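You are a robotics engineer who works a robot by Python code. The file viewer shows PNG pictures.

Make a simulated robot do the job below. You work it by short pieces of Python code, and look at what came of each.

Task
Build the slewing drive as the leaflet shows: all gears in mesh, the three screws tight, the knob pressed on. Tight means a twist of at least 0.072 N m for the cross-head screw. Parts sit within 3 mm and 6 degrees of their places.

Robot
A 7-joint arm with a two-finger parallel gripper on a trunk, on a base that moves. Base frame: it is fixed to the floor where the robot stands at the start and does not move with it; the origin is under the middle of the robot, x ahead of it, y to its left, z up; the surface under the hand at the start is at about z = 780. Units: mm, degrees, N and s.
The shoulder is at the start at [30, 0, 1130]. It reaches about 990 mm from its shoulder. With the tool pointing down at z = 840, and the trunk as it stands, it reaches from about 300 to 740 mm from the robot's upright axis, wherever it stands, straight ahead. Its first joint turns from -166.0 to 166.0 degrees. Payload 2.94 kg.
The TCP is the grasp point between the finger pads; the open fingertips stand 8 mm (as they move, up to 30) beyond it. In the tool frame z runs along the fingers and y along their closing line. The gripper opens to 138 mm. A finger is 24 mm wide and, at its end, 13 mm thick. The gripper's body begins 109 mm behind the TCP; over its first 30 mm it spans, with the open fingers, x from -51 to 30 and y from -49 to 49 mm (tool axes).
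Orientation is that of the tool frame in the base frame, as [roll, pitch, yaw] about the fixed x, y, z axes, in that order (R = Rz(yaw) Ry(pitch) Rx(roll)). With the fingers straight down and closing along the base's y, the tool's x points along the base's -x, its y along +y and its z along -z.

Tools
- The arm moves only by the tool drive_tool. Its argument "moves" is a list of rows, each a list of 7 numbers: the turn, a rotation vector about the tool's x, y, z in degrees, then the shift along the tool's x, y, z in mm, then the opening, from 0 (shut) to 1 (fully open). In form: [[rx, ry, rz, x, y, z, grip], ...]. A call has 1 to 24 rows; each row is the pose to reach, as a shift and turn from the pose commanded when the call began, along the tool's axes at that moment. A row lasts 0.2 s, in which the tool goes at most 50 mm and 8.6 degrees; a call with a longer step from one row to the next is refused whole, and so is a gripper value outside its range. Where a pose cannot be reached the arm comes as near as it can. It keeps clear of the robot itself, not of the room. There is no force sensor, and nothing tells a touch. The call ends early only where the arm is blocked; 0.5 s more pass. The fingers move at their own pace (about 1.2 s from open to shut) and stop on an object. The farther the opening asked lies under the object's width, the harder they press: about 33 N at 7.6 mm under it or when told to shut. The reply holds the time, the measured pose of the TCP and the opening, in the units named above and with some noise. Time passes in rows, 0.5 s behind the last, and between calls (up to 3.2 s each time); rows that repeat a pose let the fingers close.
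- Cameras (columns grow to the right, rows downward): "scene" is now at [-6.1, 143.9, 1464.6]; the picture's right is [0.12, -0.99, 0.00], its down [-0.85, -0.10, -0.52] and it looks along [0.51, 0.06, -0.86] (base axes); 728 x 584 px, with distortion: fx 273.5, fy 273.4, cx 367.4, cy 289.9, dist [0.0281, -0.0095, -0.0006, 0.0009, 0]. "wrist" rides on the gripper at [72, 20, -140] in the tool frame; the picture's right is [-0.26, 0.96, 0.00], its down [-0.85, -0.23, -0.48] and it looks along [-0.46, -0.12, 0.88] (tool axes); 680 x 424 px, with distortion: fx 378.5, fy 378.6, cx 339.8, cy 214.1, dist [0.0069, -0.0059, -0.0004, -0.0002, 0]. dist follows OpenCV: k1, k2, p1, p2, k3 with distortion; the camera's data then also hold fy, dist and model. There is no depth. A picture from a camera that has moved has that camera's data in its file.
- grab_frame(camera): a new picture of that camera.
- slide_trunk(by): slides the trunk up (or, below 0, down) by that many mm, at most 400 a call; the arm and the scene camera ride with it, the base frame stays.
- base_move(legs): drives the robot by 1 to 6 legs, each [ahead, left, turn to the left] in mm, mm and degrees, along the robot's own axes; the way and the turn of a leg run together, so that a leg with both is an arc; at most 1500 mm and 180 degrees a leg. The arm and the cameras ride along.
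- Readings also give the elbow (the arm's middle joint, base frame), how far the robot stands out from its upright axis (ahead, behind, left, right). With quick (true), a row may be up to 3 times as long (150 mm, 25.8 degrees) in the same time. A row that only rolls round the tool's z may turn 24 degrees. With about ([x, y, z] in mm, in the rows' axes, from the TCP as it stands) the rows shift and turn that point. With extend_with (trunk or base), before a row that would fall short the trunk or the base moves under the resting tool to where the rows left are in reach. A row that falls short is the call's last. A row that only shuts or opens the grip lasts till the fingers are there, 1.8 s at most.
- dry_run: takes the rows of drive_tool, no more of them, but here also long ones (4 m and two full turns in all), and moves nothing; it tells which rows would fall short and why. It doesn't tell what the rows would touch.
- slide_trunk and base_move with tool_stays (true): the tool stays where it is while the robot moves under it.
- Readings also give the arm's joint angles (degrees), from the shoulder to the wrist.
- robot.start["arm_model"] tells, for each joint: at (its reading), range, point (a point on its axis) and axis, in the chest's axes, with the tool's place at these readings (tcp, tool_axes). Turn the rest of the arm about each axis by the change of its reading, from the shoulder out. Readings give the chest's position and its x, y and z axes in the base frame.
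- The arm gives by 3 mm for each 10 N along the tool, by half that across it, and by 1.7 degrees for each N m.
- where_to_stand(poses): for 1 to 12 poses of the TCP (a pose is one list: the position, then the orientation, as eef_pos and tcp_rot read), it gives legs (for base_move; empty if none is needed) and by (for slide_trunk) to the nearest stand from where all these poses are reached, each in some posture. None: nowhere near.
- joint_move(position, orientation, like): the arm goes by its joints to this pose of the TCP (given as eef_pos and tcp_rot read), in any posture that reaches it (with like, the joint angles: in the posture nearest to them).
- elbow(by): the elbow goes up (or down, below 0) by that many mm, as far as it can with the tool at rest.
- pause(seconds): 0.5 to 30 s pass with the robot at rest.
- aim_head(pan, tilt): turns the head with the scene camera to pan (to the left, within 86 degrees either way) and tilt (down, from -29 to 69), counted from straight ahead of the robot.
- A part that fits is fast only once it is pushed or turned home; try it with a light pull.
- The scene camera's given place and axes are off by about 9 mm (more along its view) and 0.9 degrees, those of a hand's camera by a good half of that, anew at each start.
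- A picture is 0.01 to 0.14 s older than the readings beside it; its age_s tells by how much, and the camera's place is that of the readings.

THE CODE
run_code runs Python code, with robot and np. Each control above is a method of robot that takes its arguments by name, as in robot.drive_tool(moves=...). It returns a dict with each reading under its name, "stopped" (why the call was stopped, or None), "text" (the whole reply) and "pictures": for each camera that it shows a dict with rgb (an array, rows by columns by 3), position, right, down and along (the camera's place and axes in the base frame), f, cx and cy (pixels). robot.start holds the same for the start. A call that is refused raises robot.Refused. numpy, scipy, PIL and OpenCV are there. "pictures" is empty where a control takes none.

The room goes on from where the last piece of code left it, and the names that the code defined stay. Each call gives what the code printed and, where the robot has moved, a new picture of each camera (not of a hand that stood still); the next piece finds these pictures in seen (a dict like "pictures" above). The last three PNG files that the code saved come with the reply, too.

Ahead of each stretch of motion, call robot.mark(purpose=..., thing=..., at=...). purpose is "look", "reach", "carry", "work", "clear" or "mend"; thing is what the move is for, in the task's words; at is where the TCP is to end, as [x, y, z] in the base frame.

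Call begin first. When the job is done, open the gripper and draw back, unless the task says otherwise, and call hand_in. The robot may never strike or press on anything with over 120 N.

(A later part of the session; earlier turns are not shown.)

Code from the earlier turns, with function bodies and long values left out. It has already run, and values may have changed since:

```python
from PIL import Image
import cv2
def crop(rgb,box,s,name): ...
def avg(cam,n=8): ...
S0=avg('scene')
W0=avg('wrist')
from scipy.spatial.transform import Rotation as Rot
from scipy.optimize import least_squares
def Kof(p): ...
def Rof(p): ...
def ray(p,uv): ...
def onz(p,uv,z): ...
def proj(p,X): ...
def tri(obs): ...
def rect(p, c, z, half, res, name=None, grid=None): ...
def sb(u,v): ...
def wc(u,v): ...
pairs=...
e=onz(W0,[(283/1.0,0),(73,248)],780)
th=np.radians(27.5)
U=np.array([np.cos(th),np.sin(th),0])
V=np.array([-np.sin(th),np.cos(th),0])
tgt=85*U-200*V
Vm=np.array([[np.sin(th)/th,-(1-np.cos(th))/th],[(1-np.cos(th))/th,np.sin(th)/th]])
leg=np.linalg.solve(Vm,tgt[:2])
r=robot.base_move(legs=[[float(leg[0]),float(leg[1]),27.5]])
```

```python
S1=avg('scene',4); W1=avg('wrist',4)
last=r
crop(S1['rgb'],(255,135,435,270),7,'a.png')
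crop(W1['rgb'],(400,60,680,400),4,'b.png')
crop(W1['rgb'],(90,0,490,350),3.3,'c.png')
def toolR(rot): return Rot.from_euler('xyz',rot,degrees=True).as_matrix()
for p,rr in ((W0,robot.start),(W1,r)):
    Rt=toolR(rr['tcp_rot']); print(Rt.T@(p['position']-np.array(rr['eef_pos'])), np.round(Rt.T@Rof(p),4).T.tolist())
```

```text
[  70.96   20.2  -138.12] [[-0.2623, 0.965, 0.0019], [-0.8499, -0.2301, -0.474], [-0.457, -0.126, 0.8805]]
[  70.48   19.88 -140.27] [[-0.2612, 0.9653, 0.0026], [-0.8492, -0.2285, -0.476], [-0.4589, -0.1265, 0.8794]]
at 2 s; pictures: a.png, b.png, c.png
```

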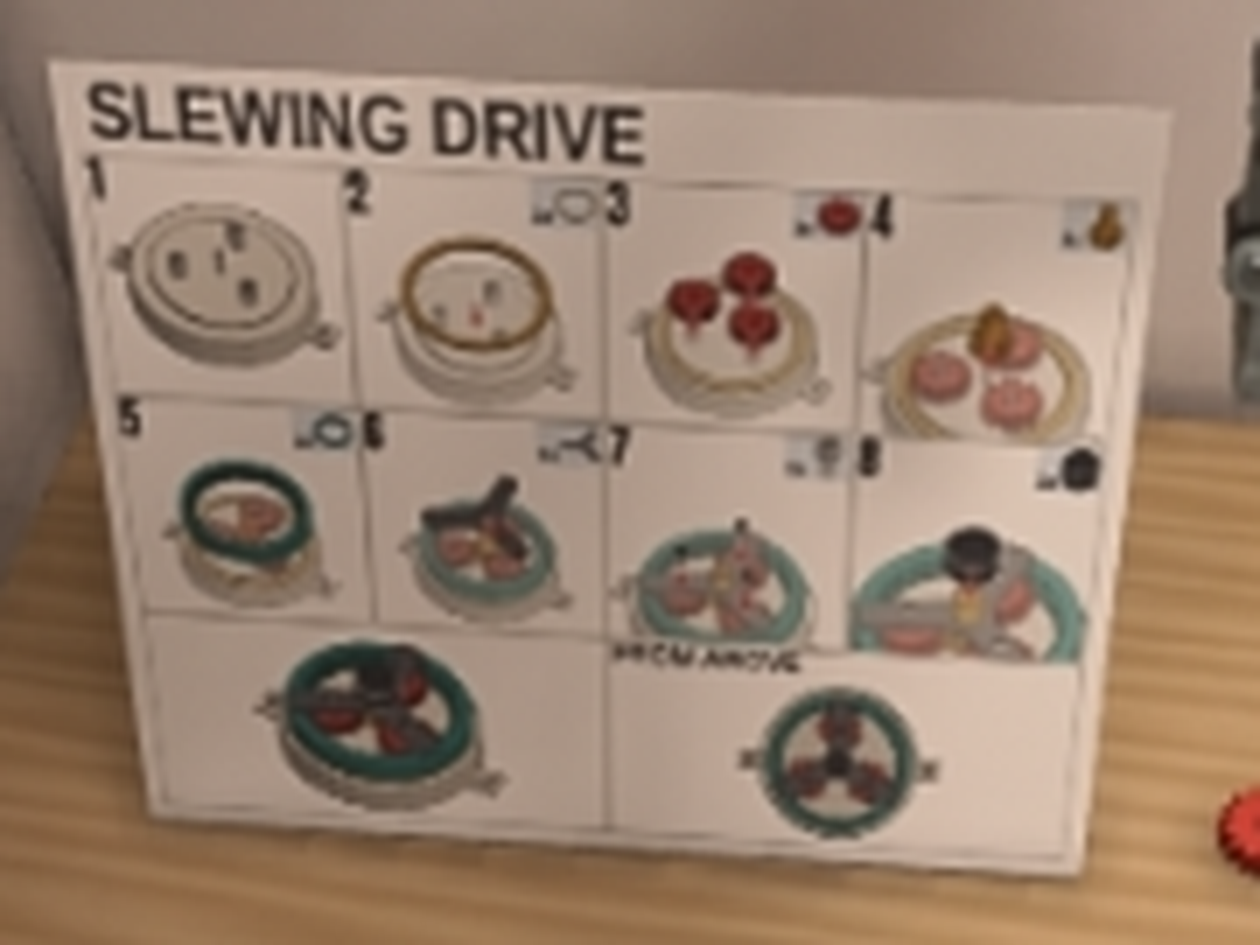

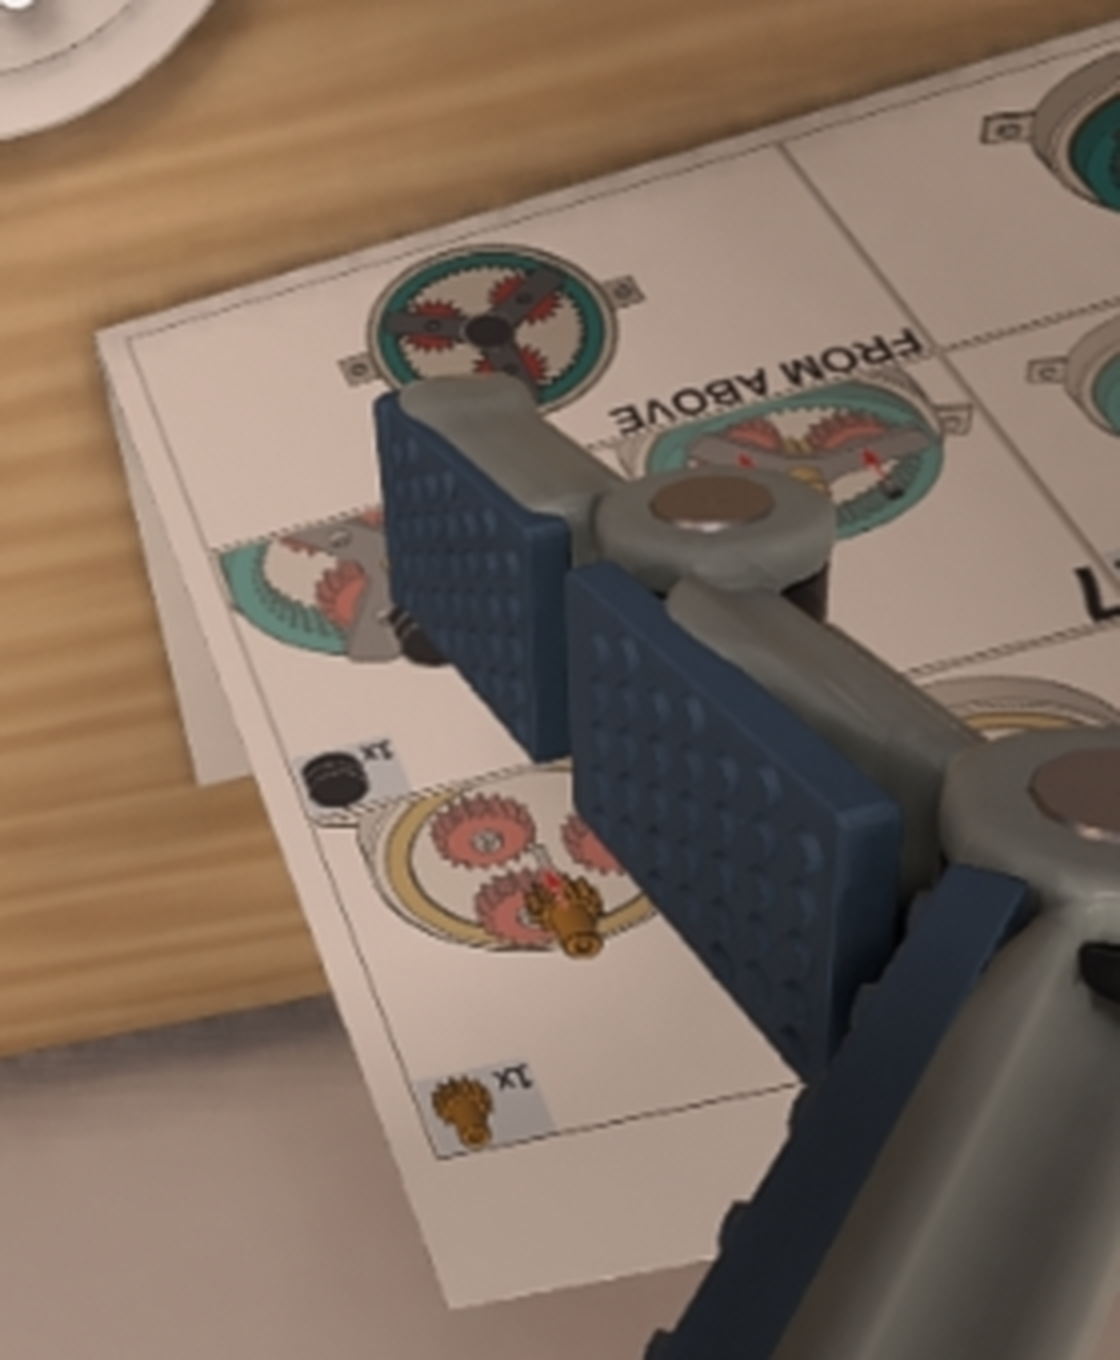

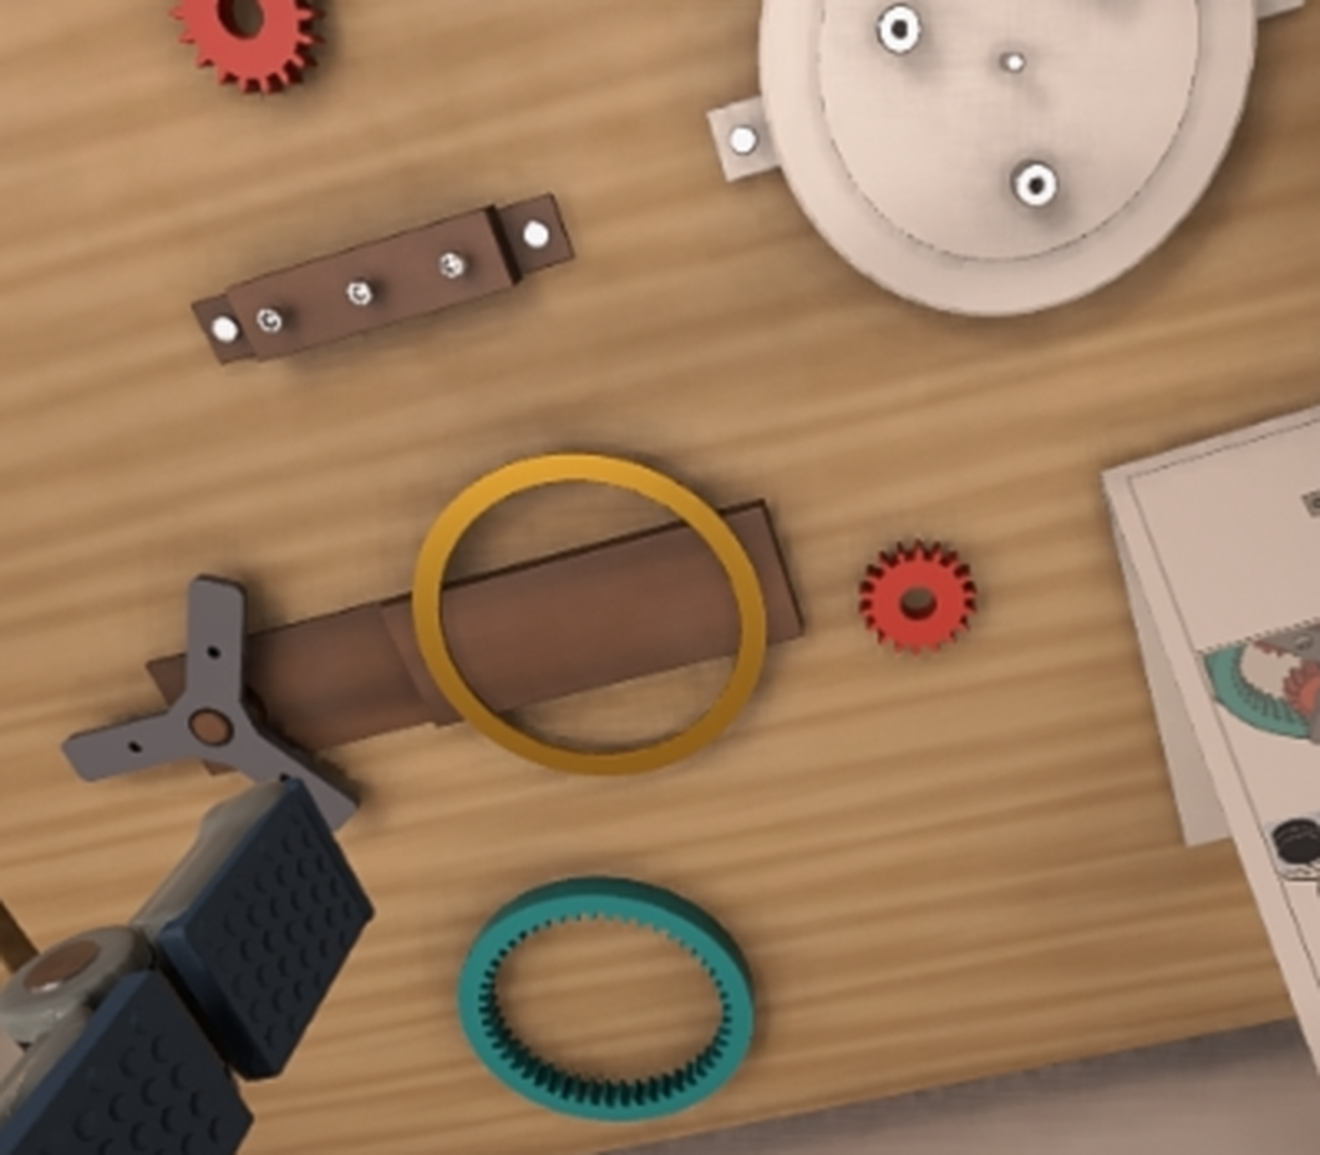

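```python
TH=np.radians(28.0); RW=Rot.from_euler('z',TH).as_matrix()   # work->base
def toB(X): return (RW@np.array(X,float)).round(1).tolist()
MP=np.array([72.,20.,-140.])
MR=np.diag([-1.,1,-1])@Rof(W0)   # camera axes in tool frame (nominal)
calw=np.zeros(6); cals=np.zeros(6)
def rawpose(p): return RW.T@np.array(p['position']), RW.T@Rof(p)
def toolpose(p):
    o,Rc=rawpose(p); Rt=Rc@MR.T; return o-Rt@MP,Rt
def cam(p,c=None):
    iswrist=p['rgb'].shape[1]==680
    if c is None: c=calw if iswrist else cals
    o,Rc=rawpose(p); R2=Rc@Rot.from_rotvec(np.radians(c[:3])).as_matrix()
    q=dict(p); q['position']=o+Rc@c[3:6]; q['right'],q['down'],q['along']=R2.T
    return q
def blob(p,uv,rad=5,dark=False,thr=0.5):
    g=p.get('f32',p['rgb'].astype(np.float32)).min(axis=2) if not dark else -p.get('f32',p['rgb'].astype(np.float32)).mean(axis=2)
    uv=np.array(uv,float)
    for it in range(4):
        x0,y0=np.round(uv).astype(int); R=int(rad+1)
        ys,xs=np.mgrid[max(0,y0-R):min(g.shape[0],y0+R+1),max(0,x0-R):min(g.shape[1],x0+R+1)]
        m=(xs-uv[0])**2+(ys-uv[1])**2<=rad**2
        a=g[ys,xs]; lo=np.percentile(a[m],20); hi=a[m].max()
        w=np.clip(a-(lo+thr*(hi-lo)),0,None)*m
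        uv=np.array([(w*xs).sum(),(w*ys).sum()])/w.sum()
    return uv
def w1c(u,v): return (90+(u+.5)/3.3-.5,(v+.5)/3.3-.5)
OBS={}
def add(name,key,uv): OBS.setdefault(name,{})[key]=np.array(uv,float)
VIEWS={'W0':W0,'W1':W1,'S0':S0,'S1':S1}
for n,a,b in [('lugR',(428,345),(743,139)),('holdL',(326,457),(536,234)),('holdR',(175,591),(225,329))]:
    add(n,'W0',blob(W0,wc(*a),5)); add(n,'W1',blob(W1,w1c(*b),5.5))
for n,a,b in [('postF',(634,295),(1036,185)),('postR',(505,255),(899,28)),('spH1',(243,770),(213,652)),('spH2',(221,839),(135,747))]:
    add(n,'W0',blob(W0,wc(*a),3,True)); add(n,'W1',blob(W1,w1c(*b),3,True))
for n,a,b in [('peg',(259,812),(210,727)),('gearB0',(664,558),(918,602)),('scr1',(290,505),(453,265)),('scr2',(245,544),(360,293)),('scr3',(201,581),(269,320)),('barA',(533,541),(765,499)),('barB',(595,604),(804,633)),('hA',(327,430),(554,194)),('hB',(353,459),(574,257)),('hC',(153,586),(192,301)),('hD',(181,608),(222,363)),('lugC1',(400,342),(708,111)),('lugC2',(429,373),(728,181))]:
    add(n,'W0',wc(*a)); add(n,'W1',w1c(*b))
for n in OBS: print(n,*tri([(cam(VIEWS[k]),uv) for k,uv in OBS[n].items()]))
print(toolpose(W0),toolpose(W1))
```

```text
lugR [ 468.81 -215.52  775.62] [1.66, 1.84]
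holdL [ 479.3  -300.07  774.82] [1.59, 1.88]
holdR [ 480.03 -431.12  772.83] [1.66, 2.15]
postF [ 505.51 -121.17  823.19] [1.65, 1.69]
postR [ 449.22 -154.16  820.95] [1.65, 1.78]
spH1 [ 598.44 -490.06  794.77] [1.63, 2.08]
spH2 [ 631.7  -547.05  794.38] [1.65, 2.15]
peg [ 630.03 -507.02  797.7 ] [1.51, 1.93]
gearB0 [ 654.17 -195.12  795.63] [1.54, 1.56]
scr1 [ 479.36 -326.53  800.9 ] [1.83, 2.23]
scr2 [ 479.6  -363.34  799.9 ] [1.68, 2.1]
scr3 [ 479.75 -400.96  797.73] [1.69, 2.17]
barA [ 596.89 -244.79  788.83] [1.65, 1.77]
barB [ 661.82 -246.4   781.37] [1.22, 1.28]
hA [ 467.94 -288.    776.41] [1.65, 1.94]
hB [ 490.36 -288.61  778.37] [1.82, 2.13]
hC [ 466.84 -432.77  783.03] [1.66, 2.19]
hD [ 491.66 -437.3   774.74] [1.52, 1.96]
lugC1 [ 456.56 -223.62  783.01] [1.47, 1.66]
lugC2 [ 480.35 -223.8   781.82] [1.46, 1.63]
(array([ 384.65, -194.21, 1133.3 ]), array([[-0.88,  0.47, -0.  ],
       [ 0.47,  0.88, -0.  ],
       [ 0.  ,  0.  , -1.  ]])) (array([ 516.18, -194.78, 1132.71]), array([[-1.,  0.,  0.],
       [ 0.,  1.,  0.],
       [-0.,  0., -1.]]))
at 2 s; pictures: none, as the robot has not moved
```

```python
SIG={}
def BA(verbose=True,extra=None):
    global calw,cals,PTS
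    names=[n for n in OBS if len(OBS[n])>=2]
    X0=np.array([tri([(cam(VIEWS[k]),uv) for k,uv in OBS[n].items()])[0] for n in names])
    keys=sorted({k for n in names for k in OBS[n]})
    byk={k:([i for i,n in enumerate(names) if k in OBS[n]],np.array([OBS[n][k] for n in names if k in OBS[n]]),np.array([SIG.get(n,0.5) for n in names if k in OBS[n]])) for k in keys}
    def res(x):
        X=x[12:].reshape(-1,3); out=[x[:3]/0.4,x[3:6]/3.5,x[6:9]/0.7,x[9:12]/6]
        for k in keys:
            ii,uv,s=byk[k]; q=cam(VIEWS[k],x[:6] if k[0]=='W' else x[6:12])
            out.append(((proj(q,X[ii]).reshape(-1,2)-uv)/s[:,None]).ravel())
        if extra: out.append(extra(dict(zip(names,X))))
        return np.concatenate(out)
    s=least_squares(res,np.r_[calw,cals,X0.ravel()],loss='soft_l1')
    calw=s.x[:6];cals=s.x[6:12];PTS=dict(zip(names,s.x[12:].reshape(-1,3)))
    C=np.linalg.inv(s.jac.T@s.jac)
    print('calw',calw,'+-',np.sqrt(np.diag(C))[:6]); print('cals',cals,'+-',np.sqrt(np.diag(C))[6:12])
    if verbose:
        for n in names: print(n,PTS[n],{k:float(np.round(np.linalg.norm(proj(cam(VIEWS[k]),PTS[n])-uv),2)) for k,uv in OBS[n].items()})
for n in ['lugR','holdL','holdR','postF','postR','spH1','spH2']: SIG[n]=0.25
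for n in ['barA','barB','hA','hB','hC','hD','lugC1','lugC2']: SIG[n]=0.9
for n,a in [('peg',(821,333)),('gearB0',(302,457)),('lugR',(487,711)),('holdL',(618,655)),('holdR',(837,583)),('spH1',(823,383)),('spH2',(877,320))]: add(n,'S0',sb(*a))
crop(S1['rgb'],(365,225,585,365),6,'a.png')
def ex(P): return np.array([(P['holdL'][2]-P['holdR'][2])/.5,(P['holdL'][2]-P['lugR'][2])/1,(P['scr1'][2]-P['scr3'][2])/1,(P['spH1'][2]-P['spH2'][2])/.5,(P['postF'][2]-P['postR'][2])/.5])
BA(extra=ex)
```

```text
calw [ 0.64 -0.3  -0.15  0.83 -2.84 -0.9 ] +- [0.22 0.28 0.36 3.1  2.87 3.32]
cals [ 0.1  -1.01 -0.42 -2.75  1.78 -2.14] +- [0.34 0.42 0.43 5.63 5.34 5.63]
lugR [ 460.87 -213.55  771.9 ] {'W0': 0.01, 'W1': 0.1, 'S0': 0.53}
holdL [ 471.37 -298.35  770.89] {'W0': 0.04, 'W1': 0.07, 'S0': 0.61}
holdR [ 471.83 -429.02  770.84] {'W0': 0.2, 'W1': 0.11, 'S0': 0.09}
postF [ 498.34 -118.73  818.97] {'W0': 0.05, 'W1': 0.04}
postR [ 441.6  -151.9   818.92] {'W0': 0.08, 'W1': 0.07}
spH1 [ 592.15 -490.74  787.22] {'W0': 0.09, 'W1': 0.05, 'S0': 0.08}
spH2 [ 625.31 -547.64  787.2 ] {'W0': 0.01, 'W1': 0.03, 'S0': 0.08}
peg [ 623.04 -506.4   792.02] {'W0': 0.19, 'W1': 0.07, 'S0': 0.2}
gearB0 [ 650.59 -193.42  783.25] {'W0': 0.36, 'W1': 0.19, 'S0': 0.27}
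scr1 [ 472.   -325.5   795.52] {'W0': 0.28, 'W1': 0.22}
scr2 [ 471.97 -361.94  796.15] {'W0': 0.03, 'W1': 0.03}
scr3 [ 471.87 -398.98  795.43] {'W0': 0.15, 'W1': 0.11}
barA [ 590.47 -243.26  781.52] {'W0': 0.19, 'W1': 0.18}
barB [ 656.35 -245.08  772.27] {'W0': 0.18, 'W1': 0.17}
hA [ 459.98 -286.26  772.76] {'W0': 0.04, 'W1': 0.03}
hB [ 482.63 -286.97  773.92] {'W0': 0.27, 'W1': 0.23}
hC [ 458.92 -431.57  779.52] {'W0': 0.06, 'W1': 0.04}
hD [ 483.74 -436.23  770.77] {'W0': 0.19, 'W1': 0.15}
lugC1 [ 448.56 -221.58  779.98] {'W0': 0.18, 'W1': 0.16}
lugC2 [ 472.47 -221.81  778.15] {'W0': 0.16, 'W1': 0.15}
at 2 s; pictures: a.png
```

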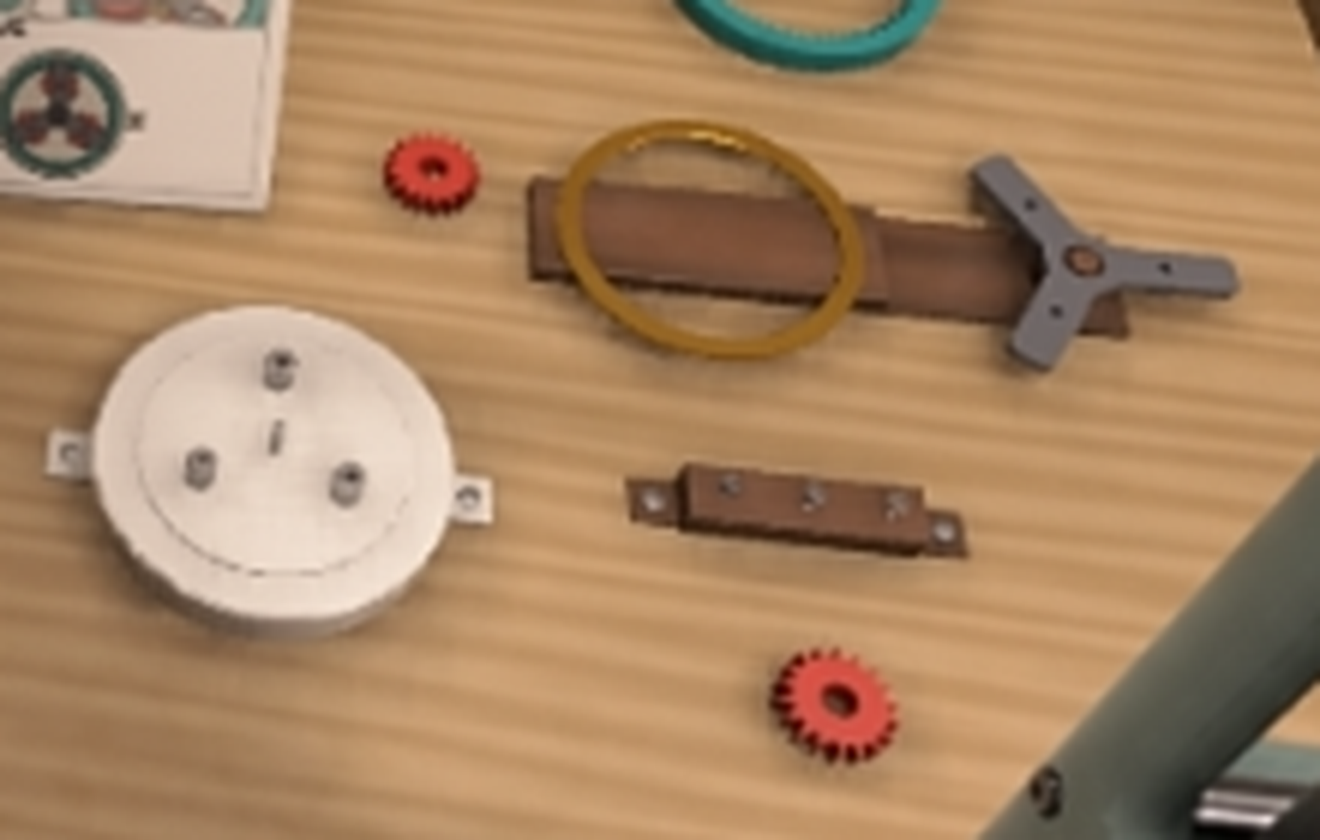

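```python
def s1c(u,v): return (365+(u+.5)/6-.5,225+(v+.5)/6-.5)
for n,a in [('peg',(1085,260)),('gearB0',(433,166)),('lugR',(468,497)),('holdL',(653,501)),('holdR',(945,532)),('spH1',(1056,311)),('spH2',(1165,268)),('postF',(282,359)),('postR',(351,472))]: add(n,'S1',s1c(*a))
def sa0(u,v): return (190+(u+.5)/6-.5,130+(v+.5)/6-.5)
def sa1(u,v): return (255+(u+.5)/7-.5,135+(v+.5)/7-.5)
add('lfTR','S0',sa0(1024,42));add('lfTR','S1',sa1(1173,108));add('lfTR','W1',(400+449.5/4-.5,60+1307.5/4-.5))
add('lfTL','S0',sa0(45,276));add('lfTL','S1',sa1(48,61))
add('lfBL','S0',sa0(362,924));add('lfBL','S1',sa1(152,815))
add('lfBR','S0',sa0(1142,668));add('lfBR','S1',sa1(1082,876));add('lfBR','W1',(400+96.5/4-.5,60+331.5/4-.5))
add('lugL','S0',sb(142,824));add('lugL','S1',s1c(70,454));add('lugL','W0',blob(W0,wc(731,75),5))
add('postL','S0',sb(274,768));add('postL','S1',s1c(200,457));add('postL','W0',blob(W0,wc(620,151),3,True))
add('gearA0','S0',sb(842,740));add('gearA0','S1',s1c(840,700));add('gearA0','W0',wc(118,427))
BA(extra=ex)
def edgepts(p,mask):
    cs,h=cv2.findContours(mask.astype(np.uint8),cv2.RETR_CCOMP,cv2.CHAIN_APPROX_NONE)
    return sorted([c[:,0].astype(float) for c in cs],key=lambda c:-len(c))
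def fitcirc(P):
    A=np.c_[2*P[:,:2],np.ones(len(P))]; s=np.linalg.lstsq(A,(P[:,:2]**2).sum(1),rcond=None)[0]
    r=np.sqrt(s[2]+s[0]**2+s[1]**2); return s[0],s[1],r,np.std(np.linalg.norm(P[:,:2]-s[:2],axis=1))
rect(cam(W1),(620,-320),782,100,5,'a.png',10)
rect(cam(W0),(620,-320),782,100,5,'b.png',10)
print(onz(cam(W1),(449,256),770))
```

```text
calw [ 0.49 -0.53 -0.13  0.94 -4.42 -1.29] +- [0.2  0.27 0.35 2.76 2.76 3.28]
cals [ 0.1  -1.05 -0.4   0.57  1.89 -2.06] +- [0.17 0.29 0.36 3.83 4.31 4.92]
lugR [ 460.16 -215.13  769.96] {'W0': 0.16, 'W1': 0.05, 'S0': 1.06, 'S1': 0.24}
holdL [ 470.5  -300.44  769.03] {'W0': 0.07, 'W1': 0.09, 'S0': 0.22, 'S1': 0.19}
holdR [ 470.78 -431.94  769.  ] {'W0': 0.26, 'W1': 0.13, 'S0': 0.36, 'S1': 0.09}
postF [ 498.07 -119.78  815.84] {'W0': 0.1, 'W1': 0.04, 'S1': 0.2}
postR [ 440.98 -153.03  815.88] {'W0': 0.08, 'W1': 0.1, 'S1': 0.13}
spH1 [ 591.61 -494.18  785.68] {'W0': 0.04, 'W1': 0.04, 'S0': 0.06, 'S1': 0.02}
spH2 [ 624.9  -551.56  785.66] {'W0': 0.02, 'W1': 0.08, 'S0': 0.03, 'S1': 0.17}
peg [ 623.7  -511.79  788.19] {'W0': 0.22, 'W1': 0.03, 'S0': 0.39, 'S1': 0.31}
gearB0 [ 650.17 -195.36  782.06] {'W0': 0.15, 'W1': 0.14, 'S0': 0.16, 'S1': 0.09}
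scr1 [ 471.14 -327.69  793.37] {'W0': 0.26, 'W1': 0.21}
scr2 [ 471.05 -364.38  794.  ] {'W0': 0.03, 'W1': 0.03}
scr3 [ 470.89 -401.7   793.29] {'W0': 0.13, 'W1': 0.1}
barA [ 590.69 -245.48  778.32] {'W0': 0.18, 'W1': 0.17}
barB [ 657.29 -247.59  768.53] {'W0': 0.19, 'W1': 0.18}
hA [ 459.21 -288.42  769.94] {'W0': 0.04, 'W1': 0.03}
hB [ 481.99 -289.19  771.12] {'W0': 0.27, 'W1': 0.23}
hC [ 457.8  -434.49  777.46] {'W0': 0.03, 'W1': 0.03}
hD [ 482.78 -439.33  768.59] {'W0': 0.17, 'W1': 0.14}
lugC1 [ 447.86 -223.3   776.96] {'W0': 0.18, 'W1': 0.16}
lugC2 [ 471.91 -223.6   775.1 ] {'W0': 0.17, 'W1': 0.15}
lfTR [ 769.31 -104.18 1039.41] {'S0': 0.43, 'S1': 0.16, 'W1': 0.17}
lfTL [ 743.33  318.79 1044.25] {'S0': 0.36, 'S1': 0.45}
lfBL [595.76 314.99 778.22] {'S0': 0.2, 'S1': 0.22}
lfBR [ 616.42 -109.87  775.35] {'S0': 0.07, 'S1': 0.53, 'W1': 0.19}
lugL [458.01 -25.52 774.74] {'S0': 0.19, 'S1': 0.21, 'W0': 0.09}
postL [441.19 -86.49 815.11] {'S0': 0.17, 'S1': 0.34, 'W0': 0.09}
gearA0 [ 375.74 -368.7   781.34] {'S0': 0.33, 'S1': 0.29, 'W0': 0.11}
[ 812.86 -101.17  770.  ]
at 2 s; pictures: a.png, b.png
```

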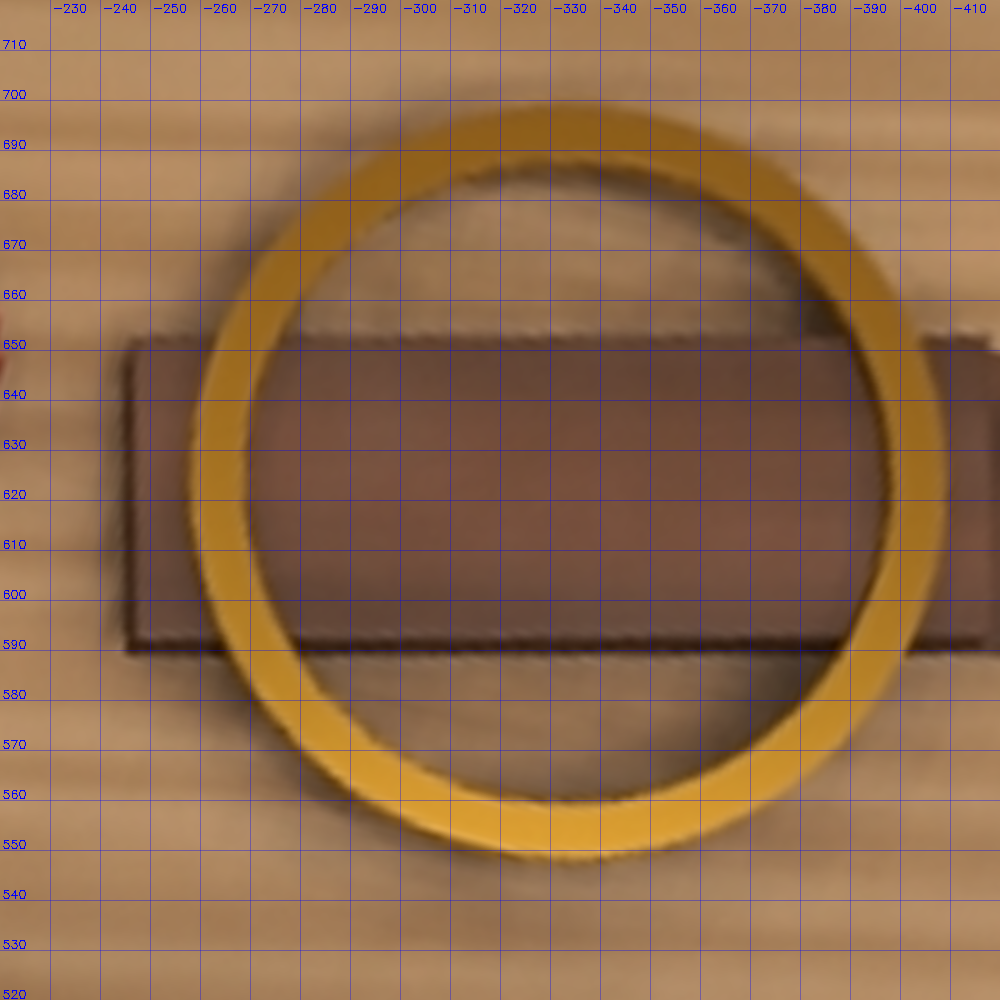

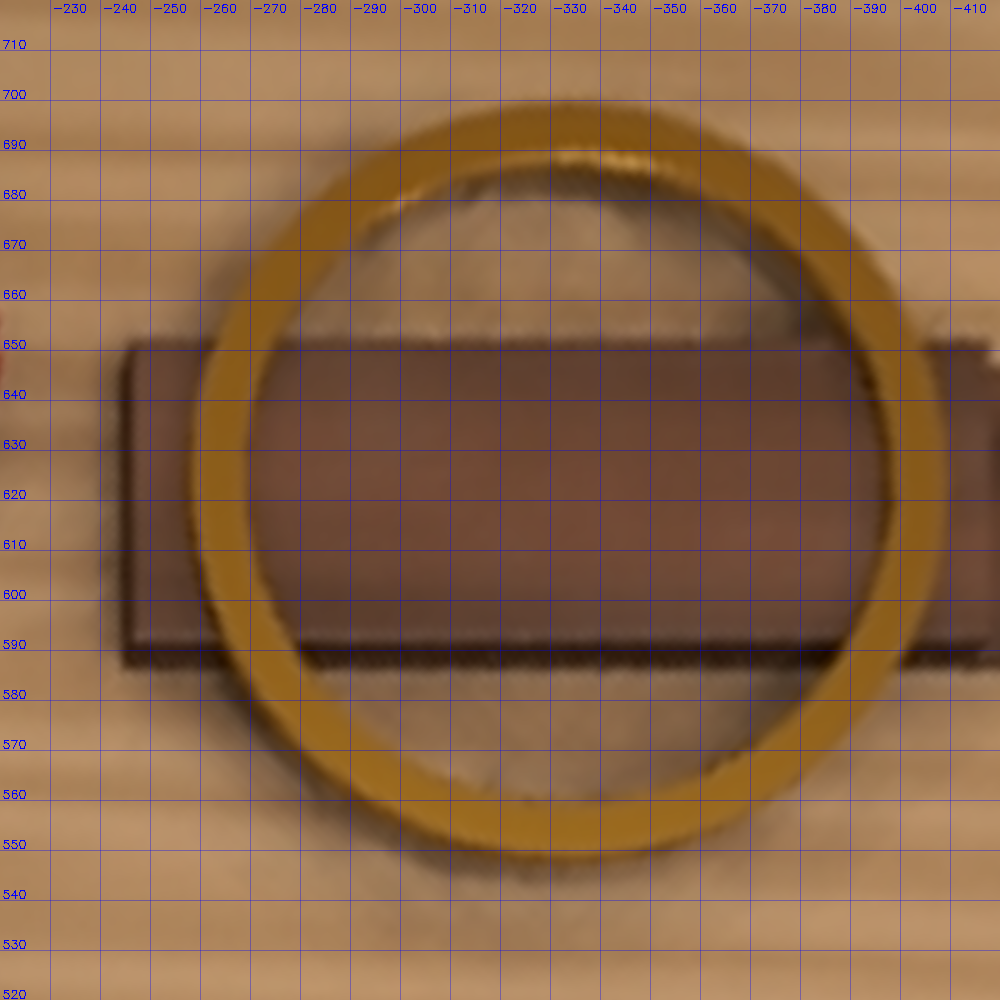

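```python
from scipy.spatial.transform import Slerp
DOWN=np.diag([-1.,1,-1])
def Rz(a): return Rot.from_euler('z',a,degrees=True).as_matrix()
def Rax(ax,a): ax=np.array(ax,float); return Rot.from_rotvec(ax/np.linalg.norm(ax)*np.radians(a)).as_matrix()
def RD(psi): return Rz(psi)@DOWN
def ang(A,B): return np.degrees(Rot.from_matrix(A.T@B).magnitude())
def rv(A): return np.degrees(Rot.from_matrix(A).as_rotvec())
def yawof(R): return np.degrees(np.arctan2(-R[0,1],R[1,1]))
ST={'p':toolpose(W1)[0],'R':toolpose(W1)[1],'g':1.0}
LOG=[]
def G(mm): return float(np.clip(mm/138.,0,1))
def plan(wps,v=48,w=8.3,blend=40,ease=True):
    # wps: list of (pos,R,grip[,vmax]); returns list of (pos,R,g)
    P=[ST['p']]+[np.array(a[0],float) for a in wps]; Rs=[ST['R']]+[a[1] for a in wps]; gs=[ST['g']]+[a[2] for a in wps]
    vs=[(a[3] if len(a)>3 else v) for a in wps]
    n=len(wps); sl=Slerp(np.arange(n+1),Rot.from_matrix(np.array(Rs))); P=np.array(P)
    N=200; t=np.linspace(0,n,n*N+1); X=np.array([np.interp(t,np.arange(n+1),P[:,i]) for i in range(3)]).T
    L=np.linalg.norm(np.diff(P,axis=0),axis=1)
    for k in range(1,n):
        if min(L[k-1],L[k])<1e-3: continue
        b=min(blend,L[k-1]*.45,L[k]*.45); f0=b/L[k-1]; f1=b/L[k]
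        if b<=0: continue
        m=(t>=k-f0)&(t<=k+f1); s=np.where(t[m]<k,.5*(t[m]-(k-f0))/f0,.5+.5*(t[m]-k)/f1)[:,None]
        A=P[k]+(P[k-1]-P[k])*f0; B=P[k]+(P[k+1]-P[k])*f1
        X[m]=(1-s)**2*A+2*s*(1-s)*P[k]+s*s*B
    RR=sl(t); da=np.degrees((RR[:-1].inv()*RR[1:]).magnitude()); dx=np.linalg.norm(np.diff(X,axis=0),axis=1)
    vv=np.repeat(vs,N); ds=np.maximum(np.maximum(dx/vv,da/w),1e-7); s=np.r_[0,np.cumsum(ds)]
    T=s[-1]
    if ease and T>2.5:
        m=int(np.ceil(T+1.0)); st=np.ones(m); st[0]=.6; st[-1]=.4
    else:
        m=max(1,int(np.ceil(T))); st=np.ones(m)
    ss=np.cumsum(st)/st.sum()*T; tt=np.clip(np.interp(ss,s,t),0,n); tt[-1]=n
    return [(np.array([np.interp(a,t,X[:,i]) for i in range(3)]),sl(a).as_matrix(),float(np.interp(a,np.arange(n+1),gs))) for a in tt]
def torows(ps):
    return [[*map(float,np.round(rv(ST['R'].T@R),4)),*map(float,np.round(ST['R'].T@(p-ST['p']),3)),float(np.clip(g,0,1))] for p,R,g in ps]
def meas():
    p=robot.grab_frame(camera='wrist')['pictures']['wrist']; return toolpose(p)
def report(r):
    global last,MEAS
    last=r; pic=r['pictures'].get('wrist') if r['pictures'] else None
    MEAS=toolpose(pic) if pic else meas()
    LOG.append((r['t'],MEAS[0].copy(),MEAS[1].copy(),RW.T@np.array(r['eef_pos']),RW.T@toolR(r['tcp_rot']),ST['p'].copy(),ST['R'].copy(),r['grip_width'],r['joint angles']))
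    print('t',r['t'],'stopped',r['stopped'],'| tcp',MEAS[0],'yaw %.2f'%yawof(MEAS[1]),'| meas-cmd',MEAS[0]-ST['p'],rv(MEAS[1]@ST['R'].T),'| grip',r['grip_width'],'| q',r['joint angles'])
def run(ps,**kw):
    while ps:
        k=len(ps) if len(ps)<=24 else int(np.ceil(len(ps)/np.ceil(len(ps)/24)))
        ch,ps=ps[:k],ps[k:]
        r=robot.drive_tool(moves=torows(ch),**kw)
        ST['p'],ST['R'],ST['g']=ch[-1]
        report(r)
        if r['stopped'] or 'short' in r['text']:
            print(r['text']); return r
    return r
def go(wps,**kw): return run(plan(wps,**kw))
def dry(ps):
    idx=np.unique(np.linspace(0,len(ps)-1,min(24,len(ps))).round().astype(int))
    print(robot.dry_run(moves=torows([ps[i] for i in idx]))['text'])
def mark(purpose,thing,at): robot.mark(purpose=purpose,thing=thing,at=toB(at))
Rl=Rax([1,0,0],15)@RD(85)
ps=plan([((700,-335,1030),Rl,1.0)]); print(len(ps),Rl[:,2]); dry(ps)
```

```text
12 [ 0.    0.26 -0.97]
every row is in reach
at 2 s; pictures: scene, wrist
```

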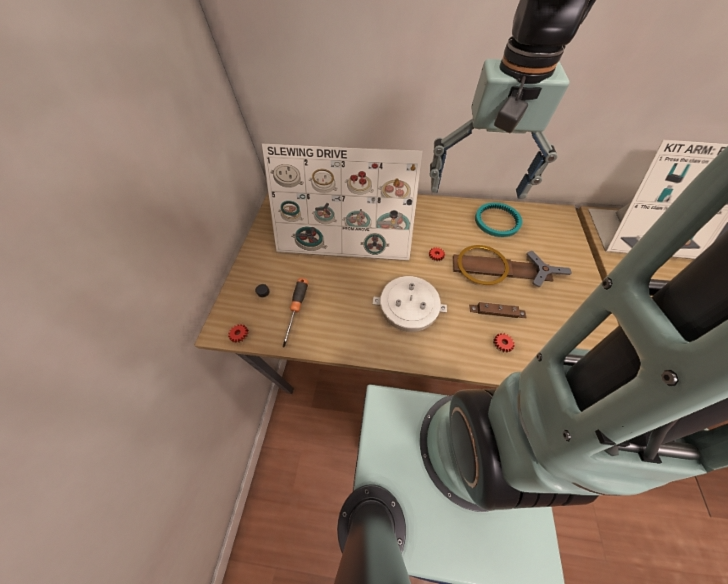

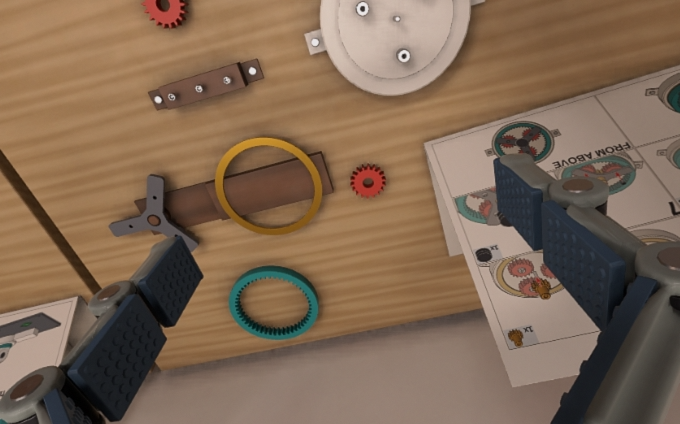

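```python
mark('reach','washer ring',(700,-335,1030))
r=run(ps); print(r['text'])
W2=avg('wrist',3); VIEWS['W2']=W2
crop(W2['rgb'],(0,0,680,424),2,'a.png')
```

```text
t 5.1 stopped None | tcp [ 699.45 -334.41 1029.48] yaw 85.06 | meas-cmd [-0.55  0.59 -0.52] [-0.11  0.23 -0.11] | grip 137.7 | q [19.2, 44.0, 0.5, 63.2, 14.0, 78.2, -107.3]
t: 5.1
eef_pos: [773.7, 32.9, 1030.0]
tcp_rot: [178.5, 14.9, -67.4]
grip_width: 137.7
joint angles: [19.2, 44.0, 0.5, 63.2, 14.0, 78.2, -107.3]
elbow: [467.8, -83.3, 1365.9]
joints allow a turn about the tool's z of: [300.0, -70.0]
trunk travel left (down, up): [-350.0, 104.0]
robot x, y, heading: [169.3, -141.9, 27.5]
stands out: [708.0, 283.0, 283.0, 283.0]
chest position: [170.5, -140.0, 1130.5]
chest axes: [[0.8842, 0.467, 0.0001], [-0.467, 0.8842, -0.0001], [-0.0001, 0.0, 1.0]]
head pan, tilt: [6.9, 58.9]
at 5 s; pictures: scene, wrist, a.png
```

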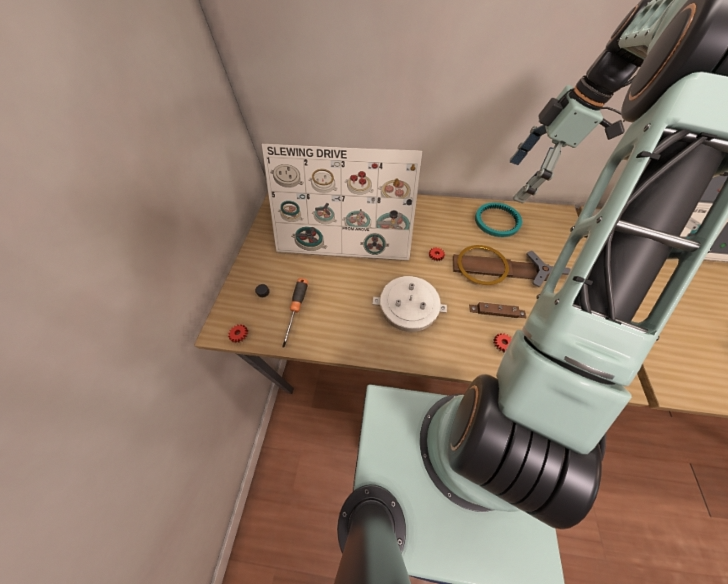

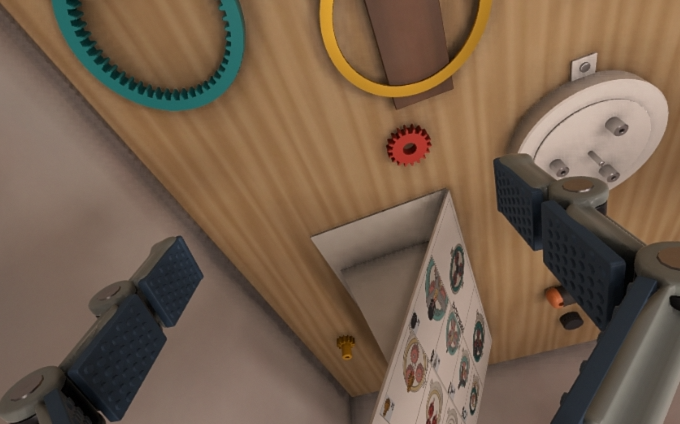

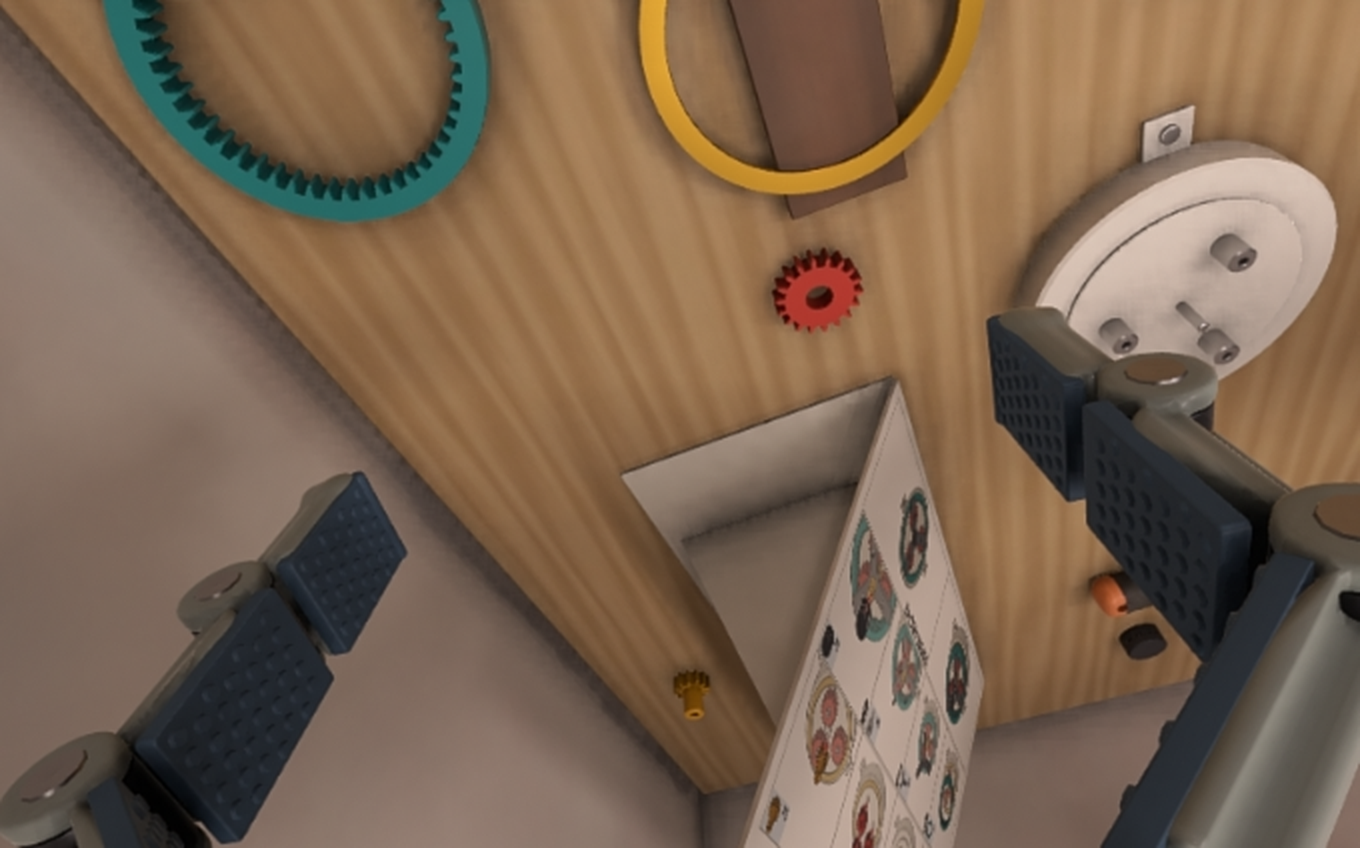

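```python
def zoom(p,pts,h=14,s=10,name='a.png',cols=4,marks=True):
    tiles=[]
    for lab,uv in pts:
        uv=np.array(uv,float); n=int(2*h*s)
        M=np.array([[1/s,0,uv[0]-h+.5/s],[0,1/s,uv[1]-h+.5/s]])
        t=cv2.warpAffine(p['rgb'],M,(n,n),flags=cv2.INTER_CUBIC|cv2.WARP_INVERSE_MAP)
        c=n//2
        if marks:
            for a,b in (((c,0),(c,c-25)),((c,c+25),(c,n)),((0,c),(c-25,c)),((c+25,c),(n,c))): cv2.line(t,a,b,(0,255,0),1)
        cv2.putText(t,'%s %.1f,%.1f'%(lab,*uv),(2,12),0,.42,(0,0,255),1); tiles.append(t)
    while len(tiles)%cols: tiles.append(np.zeros_like(tiles[0]))
    Image.fromarray(np.vstack([np.hstack(tiles[i:i+cols]) for i in range(0,len(tiles),cols)])).save(name)
q=cam(W2)
zoom(W2,[(n,proj(q,PTS[n])) for n in ['lugR','postF','postR','postL','gearB0','barA','barB','lugC1','lugC2','lfBR']]+[('sun',(346,349))])
print(onz(q,(346,342),780), onz(q,[(311.5,236.5),(351,397),(200,230),(0,8)],772))
```

```text
[853.2  182.16 780.  ] [[ 806.67  -93.27  772.  ]
 [ 928.94  435.75  772.  ]
 [ 935.41 -165.95  772.  ]
 [ 937.96 -450.3   772.  ]]
at 5 s; pictures: a.png
```

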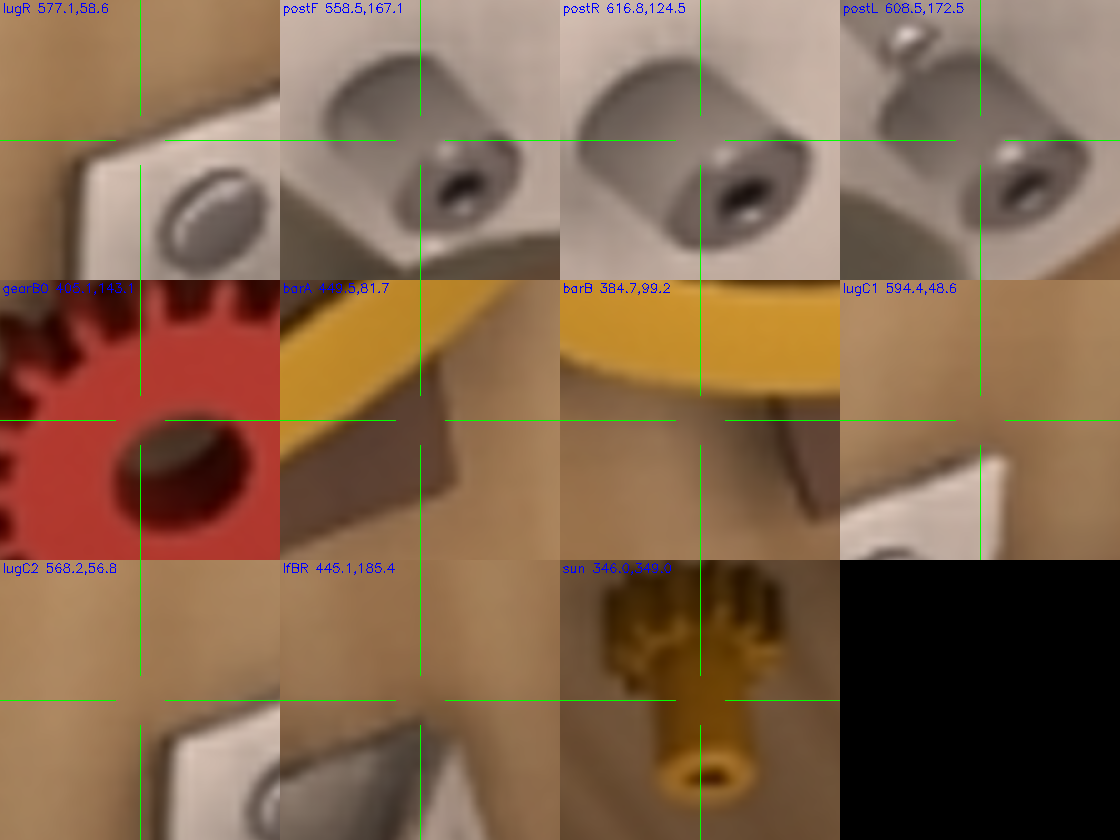

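```python
def adj(key,name,px,py,cols=4,h=14,s=10):
    # px,py: pixel in the zoom sheet
    uv=proj(cam(VIEWS[key]),PTS[name]); n=2*h*s
    add(name,key,uv+np.array([(px%n)-n/2+.5,(py%n)-n/2+.5])/s)
for n,a in [('lugR',(215,222)),('postF',(460,188)),('postR',(742,196)),('postL',(1027,188)),('gearB0',(182,472)),('barA',(458,486)),('barB',(817,522)),('lugC1',(1008,457)),('lugC2',(172,740))]: adj('W2',n,*a)
# the bright blob of the lug screws is biased: loosen
SIG['lugR']=0.5
BA(extra=ex)
```

```text
calw [ 0.31 -0.91  0.33  4.39 -7.95 -4.69] +- [0.2  0.2  0.14 1.76 2.72 4.29]
cals [ 0.21 -0.64  0.02 -5.68  0.28  1.6 ] +- [0.17 0.24 0.16 3.38 3.04 4.89]
lugR [ 456.3  -210.83  782.12] {'W0': 0.37, 'W1': 0.65, 'S0': 0.73, 'S1': 0.23, 'W2': 0.46}
holdL [ 466.22 -295.48  778.68] {'W0': 0.17, 'W1': 0.18, 'S0': 0.23, 'S1': 0.2}
holdR [ 465.28 -425.16  778.65] {'W0': 0.31, 'W1': 0.18, 'S0': 0.4, 'S1': 0.07}
postF [ 495.36 -117.71  823.28] {'W0': 0.11, 'W1': 0.1, 'S1': 0.06, 'W2': 0.06}
postR [ 438.64 -149.93  823.47] {'W0': 0.16, 'W1': 0.13, 'S1': 0.25, 'W2': 0.04}
spH1 [ 583.56 -487.49  795.7 ] {'W0': 0.03, 'W1': 0.01, 'S0': 0.07, 'S1': 0.02}
spH2 [ 615.88 -544.51  795.7 ] {'W0': 0.06, 'W1': 0.06, 'S0': 0.05, 'S1': 0.19}
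peg [ 615.07 -505.26  798.13] {'W0': 0.19, 'W1': 0.02, 'S0': 0.41, 'S1': 0.29}
gearB0 [ 645.33 -193.93  789.72] {'W0': 0.15, 'W1': 0.21, 'S0': 0.23, 'S1': 0.04, 'W2': 0.21}
scr1 [ 466.66 -322.49  802.05] {'W0': 0.26, 'W1': 0.21}
scr2 [ 466.22 -358.7   802.68] {'W0': 0.05, 'W1': 0.04}
scr3 [ 465.7  -395.55  801.98] {'W0': 0.13, 'W1': 0.09}
barA [ 586.45 -242.64  785.64] {'W0': 0.5, 'W1': 0.39, 'W2': 0.55}
barB [ 646.62 -243.63  786.55] {'W0': 0.85, 'W1': 0.6, 'W2': 0.35}
hA [ 455.38 -283.82  778.42] {'W0': 0.05, 'W1': 0.04}
hB [ 477.83 -284.8   779.67] {'W0': 0.27, 'W1': 0.24}
hC [ 452.49 -427.79  786.49] {'W0': 0.03, 'W1': 0.02}
hD [ 477.09 -432.85  777.78] {'W0': 0.12, 'W1': 0.1}
lugC1 [ 444.81 -220.33  781.75] {'W0': 0.78, 'W1': 0.28, 'W2': 0.57}
lugC2 [ 468.66 -220.73  780.49] {'W0': 0.67, 'W1': 0.22, 'W2': 0.5}
lfTR [ 762.39 -104.49 1044.59] {'S0': 0.38, 'S1': 0.08, 'W1': 0.13}
lfTL [ 741.16  312.78 1048.28] {'S0': 0.29, 'S1': 0.34}
lfBL [595.94 309.73 785.95] {'S0': 0.14, 'S1': 0.16}
lfBR [ 612.07 -109.31  784.17] {'S0': 0.07, 'S1': 0.49, 'W1': 0.17}
lugL [456.53 -24.59 783.48] {'S0': 0.14, 'S1': 0.16, 'W0': 0.07}
postL [439.12 -84.43 823.63] {'S0': 0.21, 'S1': 0.34, 'W0': 0.07, 'W2': 0.18}
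gearA0 [ 372.08 -361.65  790.99] {'S0': 0.33, 'S1': 0.29, 'W0': 0.1}
at 5 s; pictures: none, as the robot has not moved
```

```python
def toolcam(c=None):
    # wrist camera expressed in the tool frame
    if c is None: c=calw
    R2=MR@Rot.from_rotvec(np.radians(c[:3])).as_matrix()
    q={k:W0[k] for k in ('f','fy','cx','cy','dist')}; q['position']=MP+MR@c[3:6]; q['right'],q['down'],q['along']=R2.T; return q
def overlay(p,q,lines,box,s,name,col=(0,255,0)):
    im=np.array(Image.fromarray(p['rgb']).crop(box).resize((int((box[2]-box[0])*s),int((box[3]-box[1])*s)),Image.BICUBIC))
    for L in lines:
        c=col
        if isinstance(L,tuple): L,c=L
        uv=(proj(q,L).reshape(-1,2)-box[:2]+.5)*s-.5
        if len(uv)==1: cv2.drawMarker(im,tuple(np.round(uv[0]).astype(int)),c,cv2.MARKER_CROSS,10,1)
        else: cv2.polylines(im,[np.round(uv*16).astype(np.int32)],False,c,1,cv2.LINE_AA,4)
    if name: Image.fromarray(im).save(name)
    return im
pads=[np.array([[12,y,-25],[12,y,8],[-12,y,8],[-12,y,-25]]) for y in (68.85,-68.85)]
a=overlay(W1,toolcam(),pads,(80,215,220,355),5,None); b=overlay(W1,toolcam(),pads,(470,135,610,275),5,None)
Image.fromarray(np.hstack([a,b])).save('a.png')
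a=overlay(W1,toolcam(np.zeros(6)),pads,(80,215,220,355),5,None); b=overlay(W1,toolcam(np.zeros(6)),pads,(470,135,610,275),5,None)
Image.fromarray(np.hstack([a,b])).save('b.png')
```

```text
at 5 s; pictures: a.png, b.png
```

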